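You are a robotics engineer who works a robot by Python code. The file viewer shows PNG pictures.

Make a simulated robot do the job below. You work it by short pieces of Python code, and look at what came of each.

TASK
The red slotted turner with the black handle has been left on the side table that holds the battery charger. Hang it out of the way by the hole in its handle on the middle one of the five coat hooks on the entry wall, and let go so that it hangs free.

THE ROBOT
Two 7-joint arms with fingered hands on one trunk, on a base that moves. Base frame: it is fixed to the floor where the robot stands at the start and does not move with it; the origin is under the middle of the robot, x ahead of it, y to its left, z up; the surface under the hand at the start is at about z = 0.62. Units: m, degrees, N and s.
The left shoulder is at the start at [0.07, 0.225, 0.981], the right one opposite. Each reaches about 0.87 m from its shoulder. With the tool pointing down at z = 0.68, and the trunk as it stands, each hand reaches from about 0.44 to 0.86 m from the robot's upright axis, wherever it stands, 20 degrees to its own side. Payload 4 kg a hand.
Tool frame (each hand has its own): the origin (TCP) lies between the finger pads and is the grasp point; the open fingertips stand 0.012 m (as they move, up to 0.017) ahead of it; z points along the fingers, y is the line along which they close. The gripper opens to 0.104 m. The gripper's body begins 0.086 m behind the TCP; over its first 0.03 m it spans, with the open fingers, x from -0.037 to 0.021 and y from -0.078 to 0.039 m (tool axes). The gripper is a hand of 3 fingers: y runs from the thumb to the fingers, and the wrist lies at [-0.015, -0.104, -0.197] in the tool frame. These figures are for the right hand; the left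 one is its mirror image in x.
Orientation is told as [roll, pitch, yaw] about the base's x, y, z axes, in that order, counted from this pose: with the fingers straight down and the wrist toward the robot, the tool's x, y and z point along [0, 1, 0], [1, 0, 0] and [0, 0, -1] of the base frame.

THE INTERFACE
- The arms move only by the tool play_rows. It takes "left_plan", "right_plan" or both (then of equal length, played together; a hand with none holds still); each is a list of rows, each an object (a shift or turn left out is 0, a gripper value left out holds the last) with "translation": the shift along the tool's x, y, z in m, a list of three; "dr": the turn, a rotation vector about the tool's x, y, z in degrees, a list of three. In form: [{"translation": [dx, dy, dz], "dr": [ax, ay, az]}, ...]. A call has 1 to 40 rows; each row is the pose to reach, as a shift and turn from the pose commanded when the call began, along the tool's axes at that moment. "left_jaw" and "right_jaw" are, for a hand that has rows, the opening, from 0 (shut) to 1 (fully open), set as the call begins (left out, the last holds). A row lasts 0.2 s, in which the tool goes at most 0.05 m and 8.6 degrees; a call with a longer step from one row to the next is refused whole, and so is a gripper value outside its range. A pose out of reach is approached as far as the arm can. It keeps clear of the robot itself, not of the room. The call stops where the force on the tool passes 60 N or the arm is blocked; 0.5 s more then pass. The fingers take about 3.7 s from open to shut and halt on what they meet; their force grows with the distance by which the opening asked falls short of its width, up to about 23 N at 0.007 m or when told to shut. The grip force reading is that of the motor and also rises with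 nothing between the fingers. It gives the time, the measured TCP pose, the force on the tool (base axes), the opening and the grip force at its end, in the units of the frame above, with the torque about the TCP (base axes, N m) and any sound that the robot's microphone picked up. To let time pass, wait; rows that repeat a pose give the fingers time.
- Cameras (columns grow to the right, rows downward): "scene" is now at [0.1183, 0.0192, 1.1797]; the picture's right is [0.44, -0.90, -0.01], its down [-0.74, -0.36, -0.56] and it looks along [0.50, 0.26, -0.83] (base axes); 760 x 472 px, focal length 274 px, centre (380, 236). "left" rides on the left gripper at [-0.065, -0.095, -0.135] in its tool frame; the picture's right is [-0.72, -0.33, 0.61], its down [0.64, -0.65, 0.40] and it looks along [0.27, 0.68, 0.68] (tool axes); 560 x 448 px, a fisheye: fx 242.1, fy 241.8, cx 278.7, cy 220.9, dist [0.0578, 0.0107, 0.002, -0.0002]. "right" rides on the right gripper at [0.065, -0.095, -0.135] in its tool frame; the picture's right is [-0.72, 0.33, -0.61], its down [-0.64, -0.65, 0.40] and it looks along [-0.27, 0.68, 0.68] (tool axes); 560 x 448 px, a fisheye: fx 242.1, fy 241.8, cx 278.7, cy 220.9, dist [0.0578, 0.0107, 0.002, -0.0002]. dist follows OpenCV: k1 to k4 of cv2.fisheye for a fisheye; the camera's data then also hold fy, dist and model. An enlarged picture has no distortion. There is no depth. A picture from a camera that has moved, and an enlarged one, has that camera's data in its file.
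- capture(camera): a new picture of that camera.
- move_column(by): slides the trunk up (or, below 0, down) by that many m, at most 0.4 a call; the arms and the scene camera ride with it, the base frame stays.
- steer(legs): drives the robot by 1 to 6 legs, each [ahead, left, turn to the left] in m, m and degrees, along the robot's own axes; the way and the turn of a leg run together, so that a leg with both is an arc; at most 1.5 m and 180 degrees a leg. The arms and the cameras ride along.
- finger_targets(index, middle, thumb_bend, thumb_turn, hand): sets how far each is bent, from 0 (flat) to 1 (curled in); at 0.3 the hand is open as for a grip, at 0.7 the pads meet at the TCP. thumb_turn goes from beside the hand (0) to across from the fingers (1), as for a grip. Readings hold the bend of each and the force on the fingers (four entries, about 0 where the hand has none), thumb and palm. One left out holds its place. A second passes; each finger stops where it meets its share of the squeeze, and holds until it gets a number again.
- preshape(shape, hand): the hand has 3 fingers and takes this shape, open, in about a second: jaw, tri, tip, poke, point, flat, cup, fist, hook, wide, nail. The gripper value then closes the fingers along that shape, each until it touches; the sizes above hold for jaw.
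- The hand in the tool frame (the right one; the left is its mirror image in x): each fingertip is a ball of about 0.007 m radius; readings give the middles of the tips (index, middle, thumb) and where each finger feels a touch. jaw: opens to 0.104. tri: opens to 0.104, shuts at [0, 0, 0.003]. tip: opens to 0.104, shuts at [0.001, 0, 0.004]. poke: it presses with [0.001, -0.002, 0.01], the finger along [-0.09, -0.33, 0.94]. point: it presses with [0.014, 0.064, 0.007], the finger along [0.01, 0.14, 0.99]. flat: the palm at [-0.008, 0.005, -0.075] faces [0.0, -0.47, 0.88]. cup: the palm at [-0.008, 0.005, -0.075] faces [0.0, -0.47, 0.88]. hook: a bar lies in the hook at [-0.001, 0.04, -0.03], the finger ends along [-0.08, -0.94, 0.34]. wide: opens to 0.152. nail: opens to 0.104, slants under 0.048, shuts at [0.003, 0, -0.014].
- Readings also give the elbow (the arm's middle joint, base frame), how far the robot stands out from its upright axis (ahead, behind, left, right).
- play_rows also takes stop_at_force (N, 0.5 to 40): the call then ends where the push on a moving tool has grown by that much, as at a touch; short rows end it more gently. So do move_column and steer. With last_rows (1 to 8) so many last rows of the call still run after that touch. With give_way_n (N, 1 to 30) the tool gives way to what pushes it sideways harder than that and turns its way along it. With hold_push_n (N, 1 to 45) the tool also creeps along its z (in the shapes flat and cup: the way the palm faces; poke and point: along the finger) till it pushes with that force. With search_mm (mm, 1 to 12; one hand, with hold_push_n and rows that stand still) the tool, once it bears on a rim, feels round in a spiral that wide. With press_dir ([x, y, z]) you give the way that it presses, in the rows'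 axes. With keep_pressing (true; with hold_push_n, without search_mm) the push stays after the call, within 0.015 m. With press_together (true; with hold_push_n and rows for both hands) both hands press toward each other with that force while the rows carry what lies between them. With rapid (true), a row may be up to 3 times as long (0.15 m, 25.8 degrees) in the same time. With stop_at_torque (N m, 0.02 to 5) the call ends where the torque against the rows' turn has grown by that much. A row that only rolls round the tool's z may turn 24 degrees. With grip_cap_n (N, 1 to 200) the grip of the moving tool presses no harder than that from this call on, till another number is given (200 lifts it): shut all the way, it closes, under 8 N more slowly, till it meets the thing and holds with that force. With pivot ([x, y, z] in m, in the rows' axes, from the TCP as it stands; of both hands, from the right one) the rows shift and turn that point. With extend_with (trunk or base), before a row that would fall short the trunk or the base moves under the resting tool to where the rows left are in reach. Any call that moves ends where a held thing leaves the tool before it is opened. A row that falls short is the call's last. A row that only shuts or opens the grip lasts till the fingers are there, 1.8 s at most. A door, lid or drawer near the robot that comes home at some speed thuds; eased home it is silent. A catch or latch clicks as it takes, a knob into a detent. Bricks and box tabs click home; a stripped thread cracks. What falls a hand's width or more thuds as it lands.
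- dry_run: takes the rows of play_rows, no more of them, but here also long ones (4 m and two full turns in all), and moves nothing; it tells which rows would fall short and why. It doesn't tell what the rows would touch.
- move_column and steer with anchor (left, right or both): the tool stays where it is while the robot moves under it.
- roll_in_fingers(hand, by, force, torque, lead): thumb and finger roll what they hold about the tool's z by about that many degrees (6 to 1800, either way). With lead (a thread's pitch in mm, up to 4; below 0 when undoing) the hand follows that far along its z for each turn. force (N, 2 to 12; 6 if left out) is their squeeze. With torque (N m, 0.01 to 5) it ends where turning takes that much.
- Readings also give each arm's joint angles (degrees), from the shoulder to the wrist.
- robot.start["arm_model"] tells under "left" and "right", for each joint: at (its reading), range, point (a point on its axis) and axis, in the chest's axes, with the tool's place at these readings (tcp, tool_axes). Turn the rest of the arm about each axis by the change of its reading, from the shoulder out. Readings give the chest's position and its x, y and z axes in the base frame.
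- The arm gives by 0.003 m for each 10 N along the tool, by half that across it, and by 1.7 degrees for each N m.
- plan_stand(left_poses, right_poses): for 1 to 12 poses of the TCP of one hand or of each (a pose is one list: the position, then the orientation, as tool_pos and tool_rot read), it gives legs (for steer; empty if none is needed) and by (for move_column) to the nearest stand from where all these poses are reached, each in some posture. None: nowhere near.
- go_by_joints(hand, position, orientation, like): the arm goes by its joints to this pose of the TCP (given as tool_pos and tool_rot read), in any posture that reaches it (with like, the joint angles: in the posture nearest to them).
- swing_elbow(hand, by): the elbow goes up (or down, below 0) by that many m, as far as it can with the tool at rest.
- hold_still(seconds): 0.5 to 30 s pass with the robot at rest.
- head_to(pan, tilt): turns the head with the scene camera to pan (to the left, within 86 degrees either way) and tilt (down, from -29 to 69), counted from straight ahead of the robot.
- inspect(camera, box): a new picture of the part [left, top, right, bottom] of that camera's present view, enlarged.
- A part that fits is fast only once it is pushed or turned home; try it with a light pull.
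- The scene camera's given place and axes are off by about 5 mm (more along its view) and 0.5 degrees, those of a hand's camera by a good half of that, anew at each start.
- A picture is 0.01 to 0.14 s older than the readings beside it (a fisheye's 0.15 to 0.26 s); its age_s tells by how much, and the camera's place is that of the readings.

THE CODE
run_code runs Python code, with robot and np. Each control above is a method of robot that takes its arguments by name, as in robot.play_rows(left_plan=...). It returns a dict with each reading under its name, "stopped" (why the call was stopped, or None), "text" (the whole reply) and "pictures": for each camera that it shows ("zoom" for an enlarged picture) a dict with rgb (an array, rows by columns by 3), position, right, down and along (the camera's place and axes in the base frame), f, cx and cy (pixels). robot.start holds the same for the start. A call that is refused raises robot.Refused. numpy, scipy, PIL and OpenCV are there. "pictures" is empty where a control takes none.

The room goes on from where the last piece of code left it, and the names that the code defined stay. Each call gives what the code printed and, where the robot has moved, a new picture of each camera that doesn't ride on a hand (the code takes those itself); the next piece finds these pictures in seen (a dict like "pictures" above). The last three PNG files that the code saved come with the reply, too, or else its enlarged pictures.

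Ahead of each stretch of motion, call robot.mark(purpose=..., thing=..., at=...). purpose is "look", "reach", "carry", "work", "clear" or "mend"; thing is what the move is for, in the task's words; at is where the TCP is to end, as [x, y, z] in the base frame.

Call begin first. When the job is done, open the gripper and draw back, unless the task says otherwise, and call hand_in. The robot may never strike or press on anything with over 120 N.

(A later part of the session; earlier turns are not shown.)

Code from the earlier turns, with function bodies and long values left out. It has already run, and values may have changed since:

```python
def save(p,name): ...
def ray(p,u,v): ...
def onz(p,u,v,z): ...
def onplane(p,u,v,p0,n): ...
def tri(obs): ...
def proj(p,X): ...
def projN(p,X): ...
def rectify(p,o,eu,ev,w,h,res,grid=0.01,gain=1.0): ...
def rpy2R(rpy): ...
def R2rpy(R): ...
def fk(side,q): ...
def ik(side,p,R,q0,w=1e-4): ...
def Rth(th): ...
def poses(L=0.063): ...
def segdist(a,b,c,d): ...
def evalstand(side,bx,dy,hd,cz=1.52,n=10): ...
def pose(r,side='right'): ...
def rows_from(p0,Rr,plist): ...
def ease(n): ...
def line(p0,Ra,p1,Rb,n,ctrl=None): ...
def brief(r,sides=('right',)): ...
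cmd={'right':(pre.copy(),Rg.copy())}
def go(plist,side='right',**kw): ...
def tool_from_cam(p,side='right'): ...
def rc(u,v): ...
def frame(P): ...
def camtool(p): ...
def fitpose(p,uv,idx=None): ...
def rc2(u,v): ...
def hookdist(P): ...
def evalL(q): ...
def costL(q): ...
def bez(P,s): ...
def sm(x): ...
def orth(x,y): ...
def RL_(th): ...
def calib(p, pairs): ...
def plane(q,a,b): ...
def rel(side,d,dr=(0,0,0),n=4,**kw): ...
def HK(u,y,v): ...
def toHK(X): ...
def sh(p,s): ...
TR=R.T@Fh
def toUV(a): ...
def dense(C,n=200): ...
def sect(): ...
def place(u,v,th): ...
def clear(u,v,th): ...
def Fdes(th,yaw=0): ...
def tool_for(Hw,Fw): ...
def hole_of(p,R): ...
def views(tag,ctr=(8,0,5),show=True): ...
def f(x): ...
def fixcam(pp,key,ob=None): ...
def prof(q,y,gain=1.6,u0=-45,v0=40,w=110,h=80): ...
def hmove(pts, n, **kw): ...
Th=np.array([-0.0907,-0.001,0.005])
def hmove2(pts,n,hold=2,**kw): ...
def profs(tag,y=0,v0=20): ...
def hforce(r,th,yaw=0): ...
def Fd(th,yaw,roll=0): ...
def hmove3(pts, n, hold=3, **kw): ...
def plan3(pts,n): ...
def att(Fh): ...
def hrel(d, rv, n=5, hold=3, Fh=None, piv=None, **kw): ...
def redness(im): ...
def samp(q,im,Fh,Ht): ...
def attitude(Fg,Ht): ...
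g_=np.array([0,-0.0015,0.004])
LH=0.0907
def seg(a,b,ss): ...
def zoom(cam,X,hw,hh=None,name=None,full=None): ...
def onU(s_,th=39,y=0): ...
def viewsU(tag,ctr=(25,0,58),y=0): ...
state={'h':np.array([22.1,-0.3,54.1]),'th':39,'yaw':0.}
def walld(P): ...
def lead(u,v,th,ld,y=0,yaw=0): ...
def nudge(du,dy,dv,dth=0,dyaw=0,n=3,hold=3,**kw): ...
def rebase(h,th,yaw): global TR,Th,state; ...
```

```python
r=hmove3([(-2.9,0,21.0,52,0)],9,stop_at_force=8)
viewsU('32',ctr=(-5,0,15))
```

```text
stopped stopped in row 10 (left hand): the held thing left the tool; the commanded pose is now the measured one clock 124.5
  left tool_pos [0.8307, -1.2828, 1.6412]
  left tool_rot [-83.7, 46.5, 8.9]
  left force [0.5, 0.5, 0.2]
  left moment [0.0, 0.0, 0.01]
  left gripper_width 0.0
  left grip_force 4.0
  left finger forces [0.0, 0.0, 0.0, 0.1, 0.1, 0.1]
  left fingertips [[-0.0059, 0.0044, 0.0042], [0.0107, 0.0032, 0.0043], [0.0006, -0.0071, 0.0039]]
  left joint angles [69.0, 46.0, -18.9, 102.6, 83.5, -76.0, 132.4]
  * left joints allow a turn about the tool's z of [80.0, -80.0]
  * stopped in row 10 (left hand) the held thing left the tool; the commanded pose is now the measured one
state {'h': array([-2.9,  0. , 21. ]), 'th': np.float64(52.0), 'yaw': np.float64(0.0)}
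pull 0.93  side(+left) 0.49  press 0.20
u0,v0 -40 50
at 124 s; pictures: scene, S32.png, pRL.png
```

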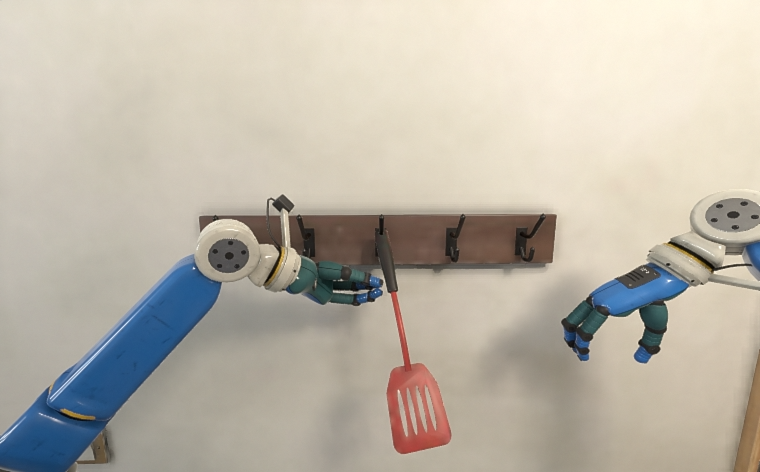

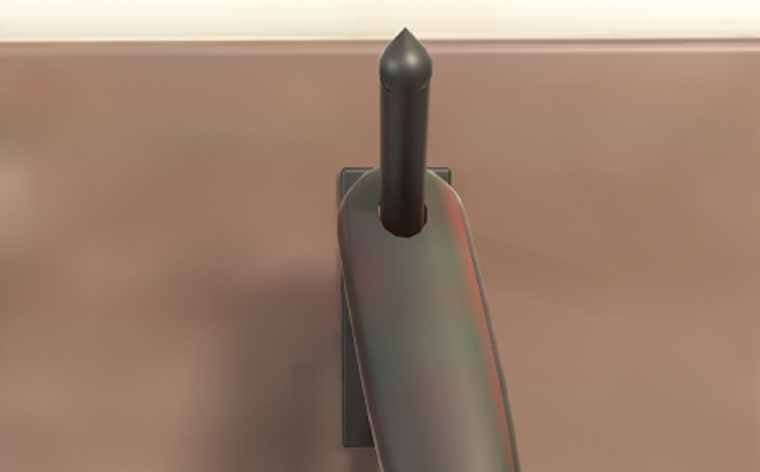

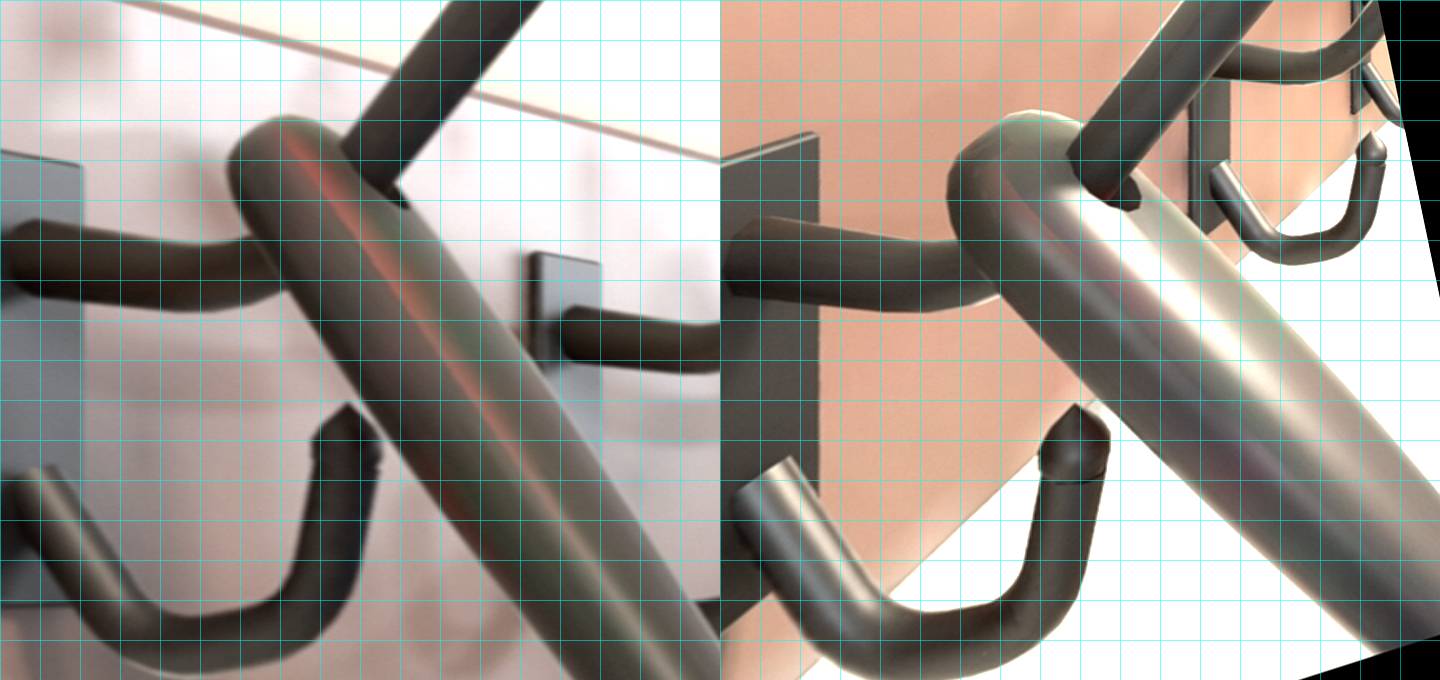

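```python
r=robot.hold_still(seconds=2);brief(r,('left',))
viewsU('33',ctr=(-5,0,15))
a=zoom('left',HK(3,0,3),28,28,'L33z')
```

```text
stopped None clock 126.5
  left tool_pos [0.8306, -1.283, 1.6394]
  left tool_rot [-83.7, 46.5, 8.8]
  left force [0.1, 0.0, -0.3]
  left moment [0.03, 0.01, 0.01]
  left gripper_width 0.0
  left grip_force 2.7
  left finger forces [0.0, 0.0, 0.1, 0.0, 0.0, 0.0]
  left fingertips [[-0.0052, 0.0044, 0.0038], [0.0117, 0.0025, 0.0044], [0.0004, -0.0064, 0.0027]]
  left joint angles [68.8, 46.0, -18.9, 102.7, 83.4, -75.9, 132.5]
  * left_mean force [0.06, 0.08, -0.14]
  * right_mean force [-0.23, -0.01, -0.02]
u0,v0 -40 50
at 126 s; pictures: scene, S33.png, pRL.png, L33z.png
```

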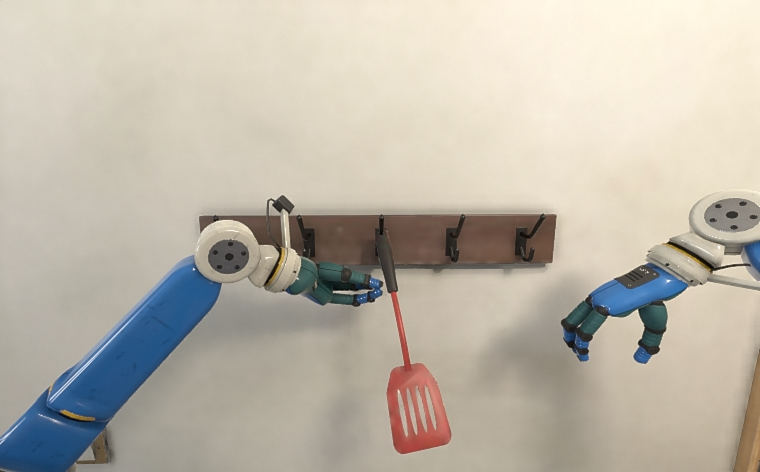

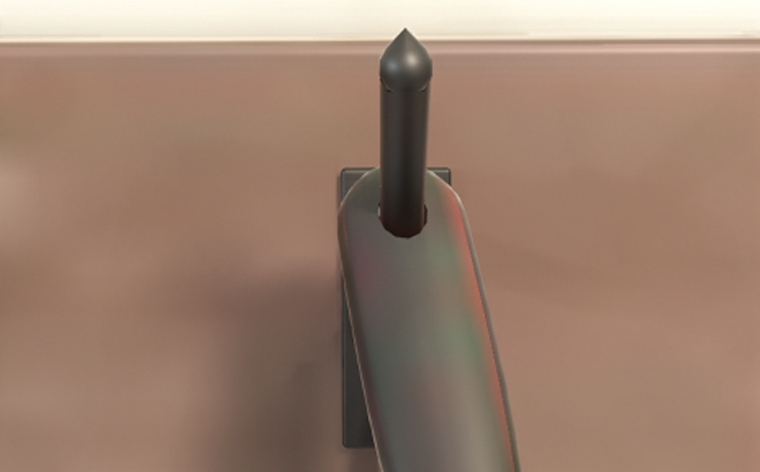

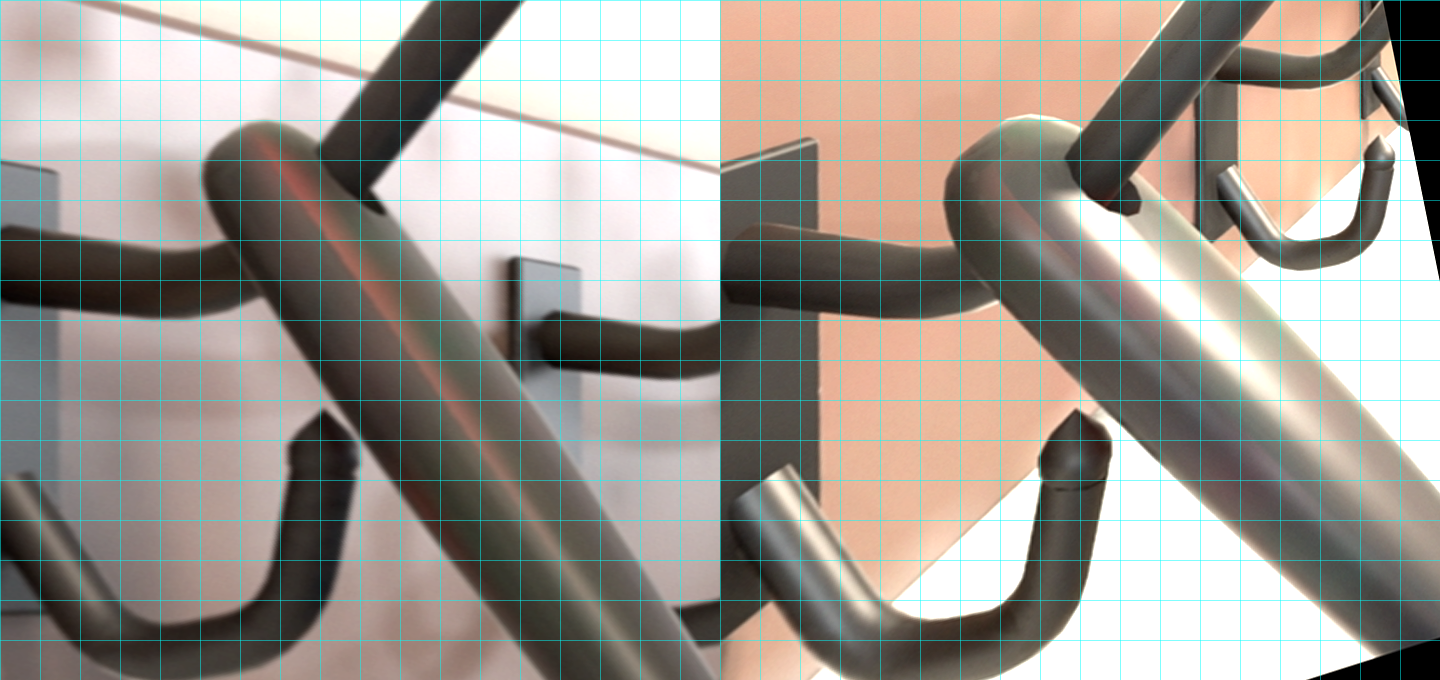

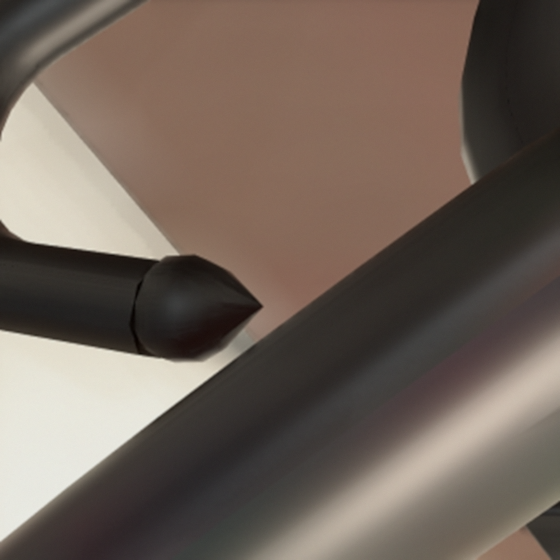

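```python
cmd['left']=pose(r,'left');p0,Rr=cmd['left']
end=p0+np.array([-0.11,0.17,-0.07])
pl=line(p0,Rr,end,Rr,9,ctrl=p0+[-0.015,0.08,-0.005])
print(robot.dry_run(left_plan=rows_from(p0,Rr,pl))['text'])
robot.mark(purpose='clear',thing='red slotted turner',at=end.tolist())
r=go(pl,'left',left_jaw=1,grip_cap_n=200)
c=robot.inspect(camera='scene',box=[190,195,570,465]);save(c['pictures']['zoom'],'final.png')
a=zoom('right',HK(5,0,15),40,40,'finalR');a=zoom('left',HK(5,0,15),45,45,'finalL')
```

```text
every row is in reach
left fingertips at the last pose, as now bent (base frame): [[0.729, -1.117, 1.57], [0.715, -1.118, 1.56], [0.717, -1.117, 1.573]]
stopped None clock 128.7
  left tool_pos [0.7227, -1.1124, 1.5705]
  left tool_rot [-83.9, 46.6, 8.8]
  left force [-0.5, -0.1, 0.6]
  left moment [0.01, 0.01, 0.01]
  left gripper_width 0.0972
  left grip_force 0.2
  left finger forces [0.0, 0.0, 0.0, 0.1, 0.1, 0.0]
  left fingertips [[-0.0056, 0.0575, 0.0032], [0.011, 0.0588, 0.0048], [0.0, -0.0595, 0.0002]]
  left joint angles [29.7, 62.2, 13.8, 122.1, 102.2, -78.6, 119.8]
  * left joints allow a turn about the tool's z of [270.0, -100.0]
at 129 s; pictures: scene, final.png, finalR.png, finalL.png
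```

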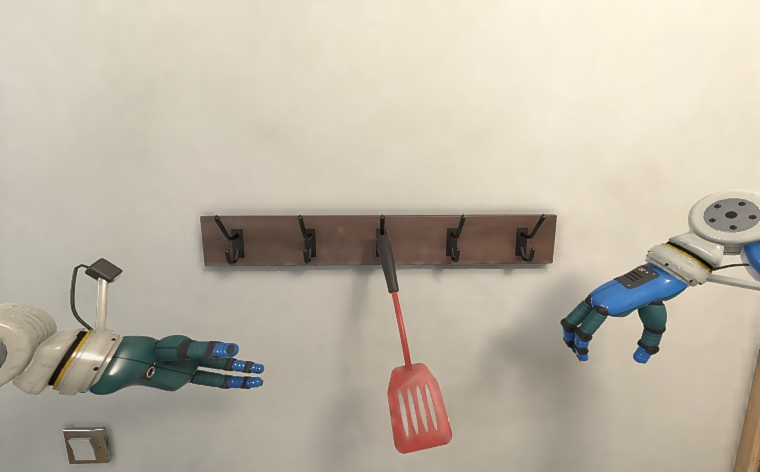

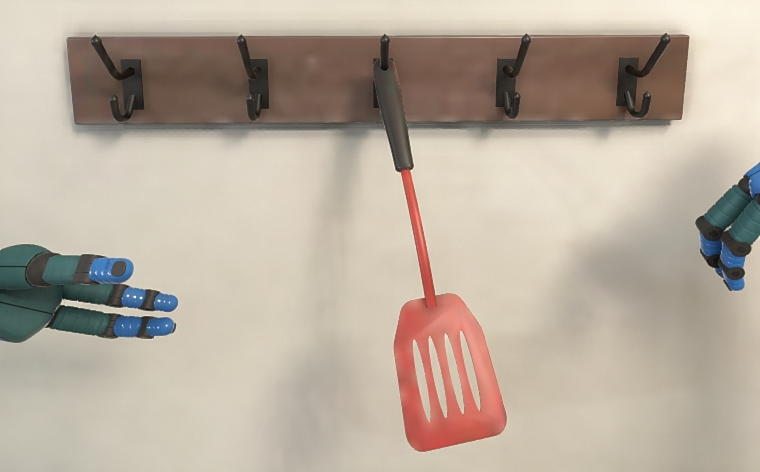

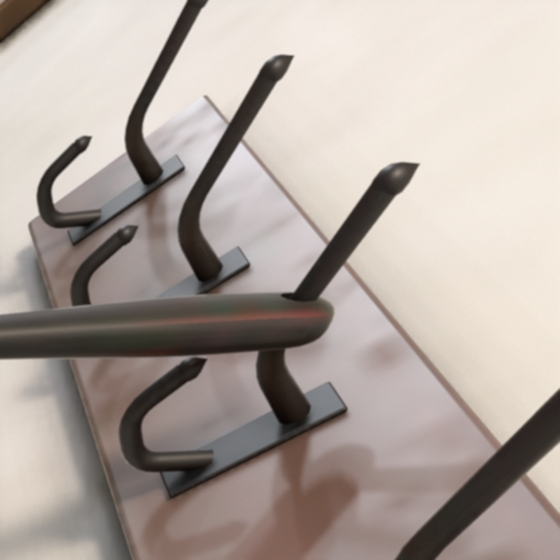

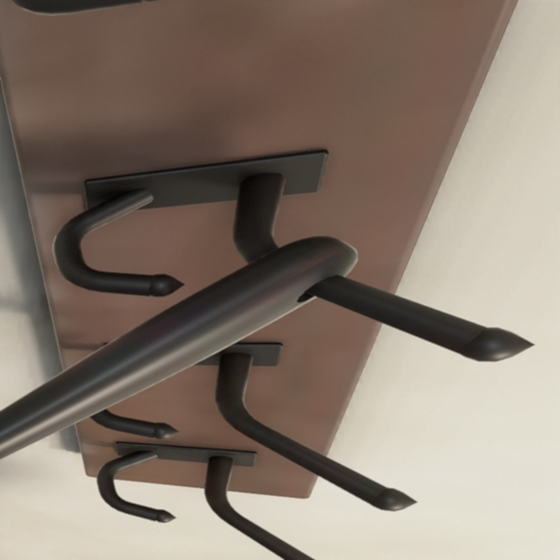

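Request:
hand_in()

```text
Handed in.
```

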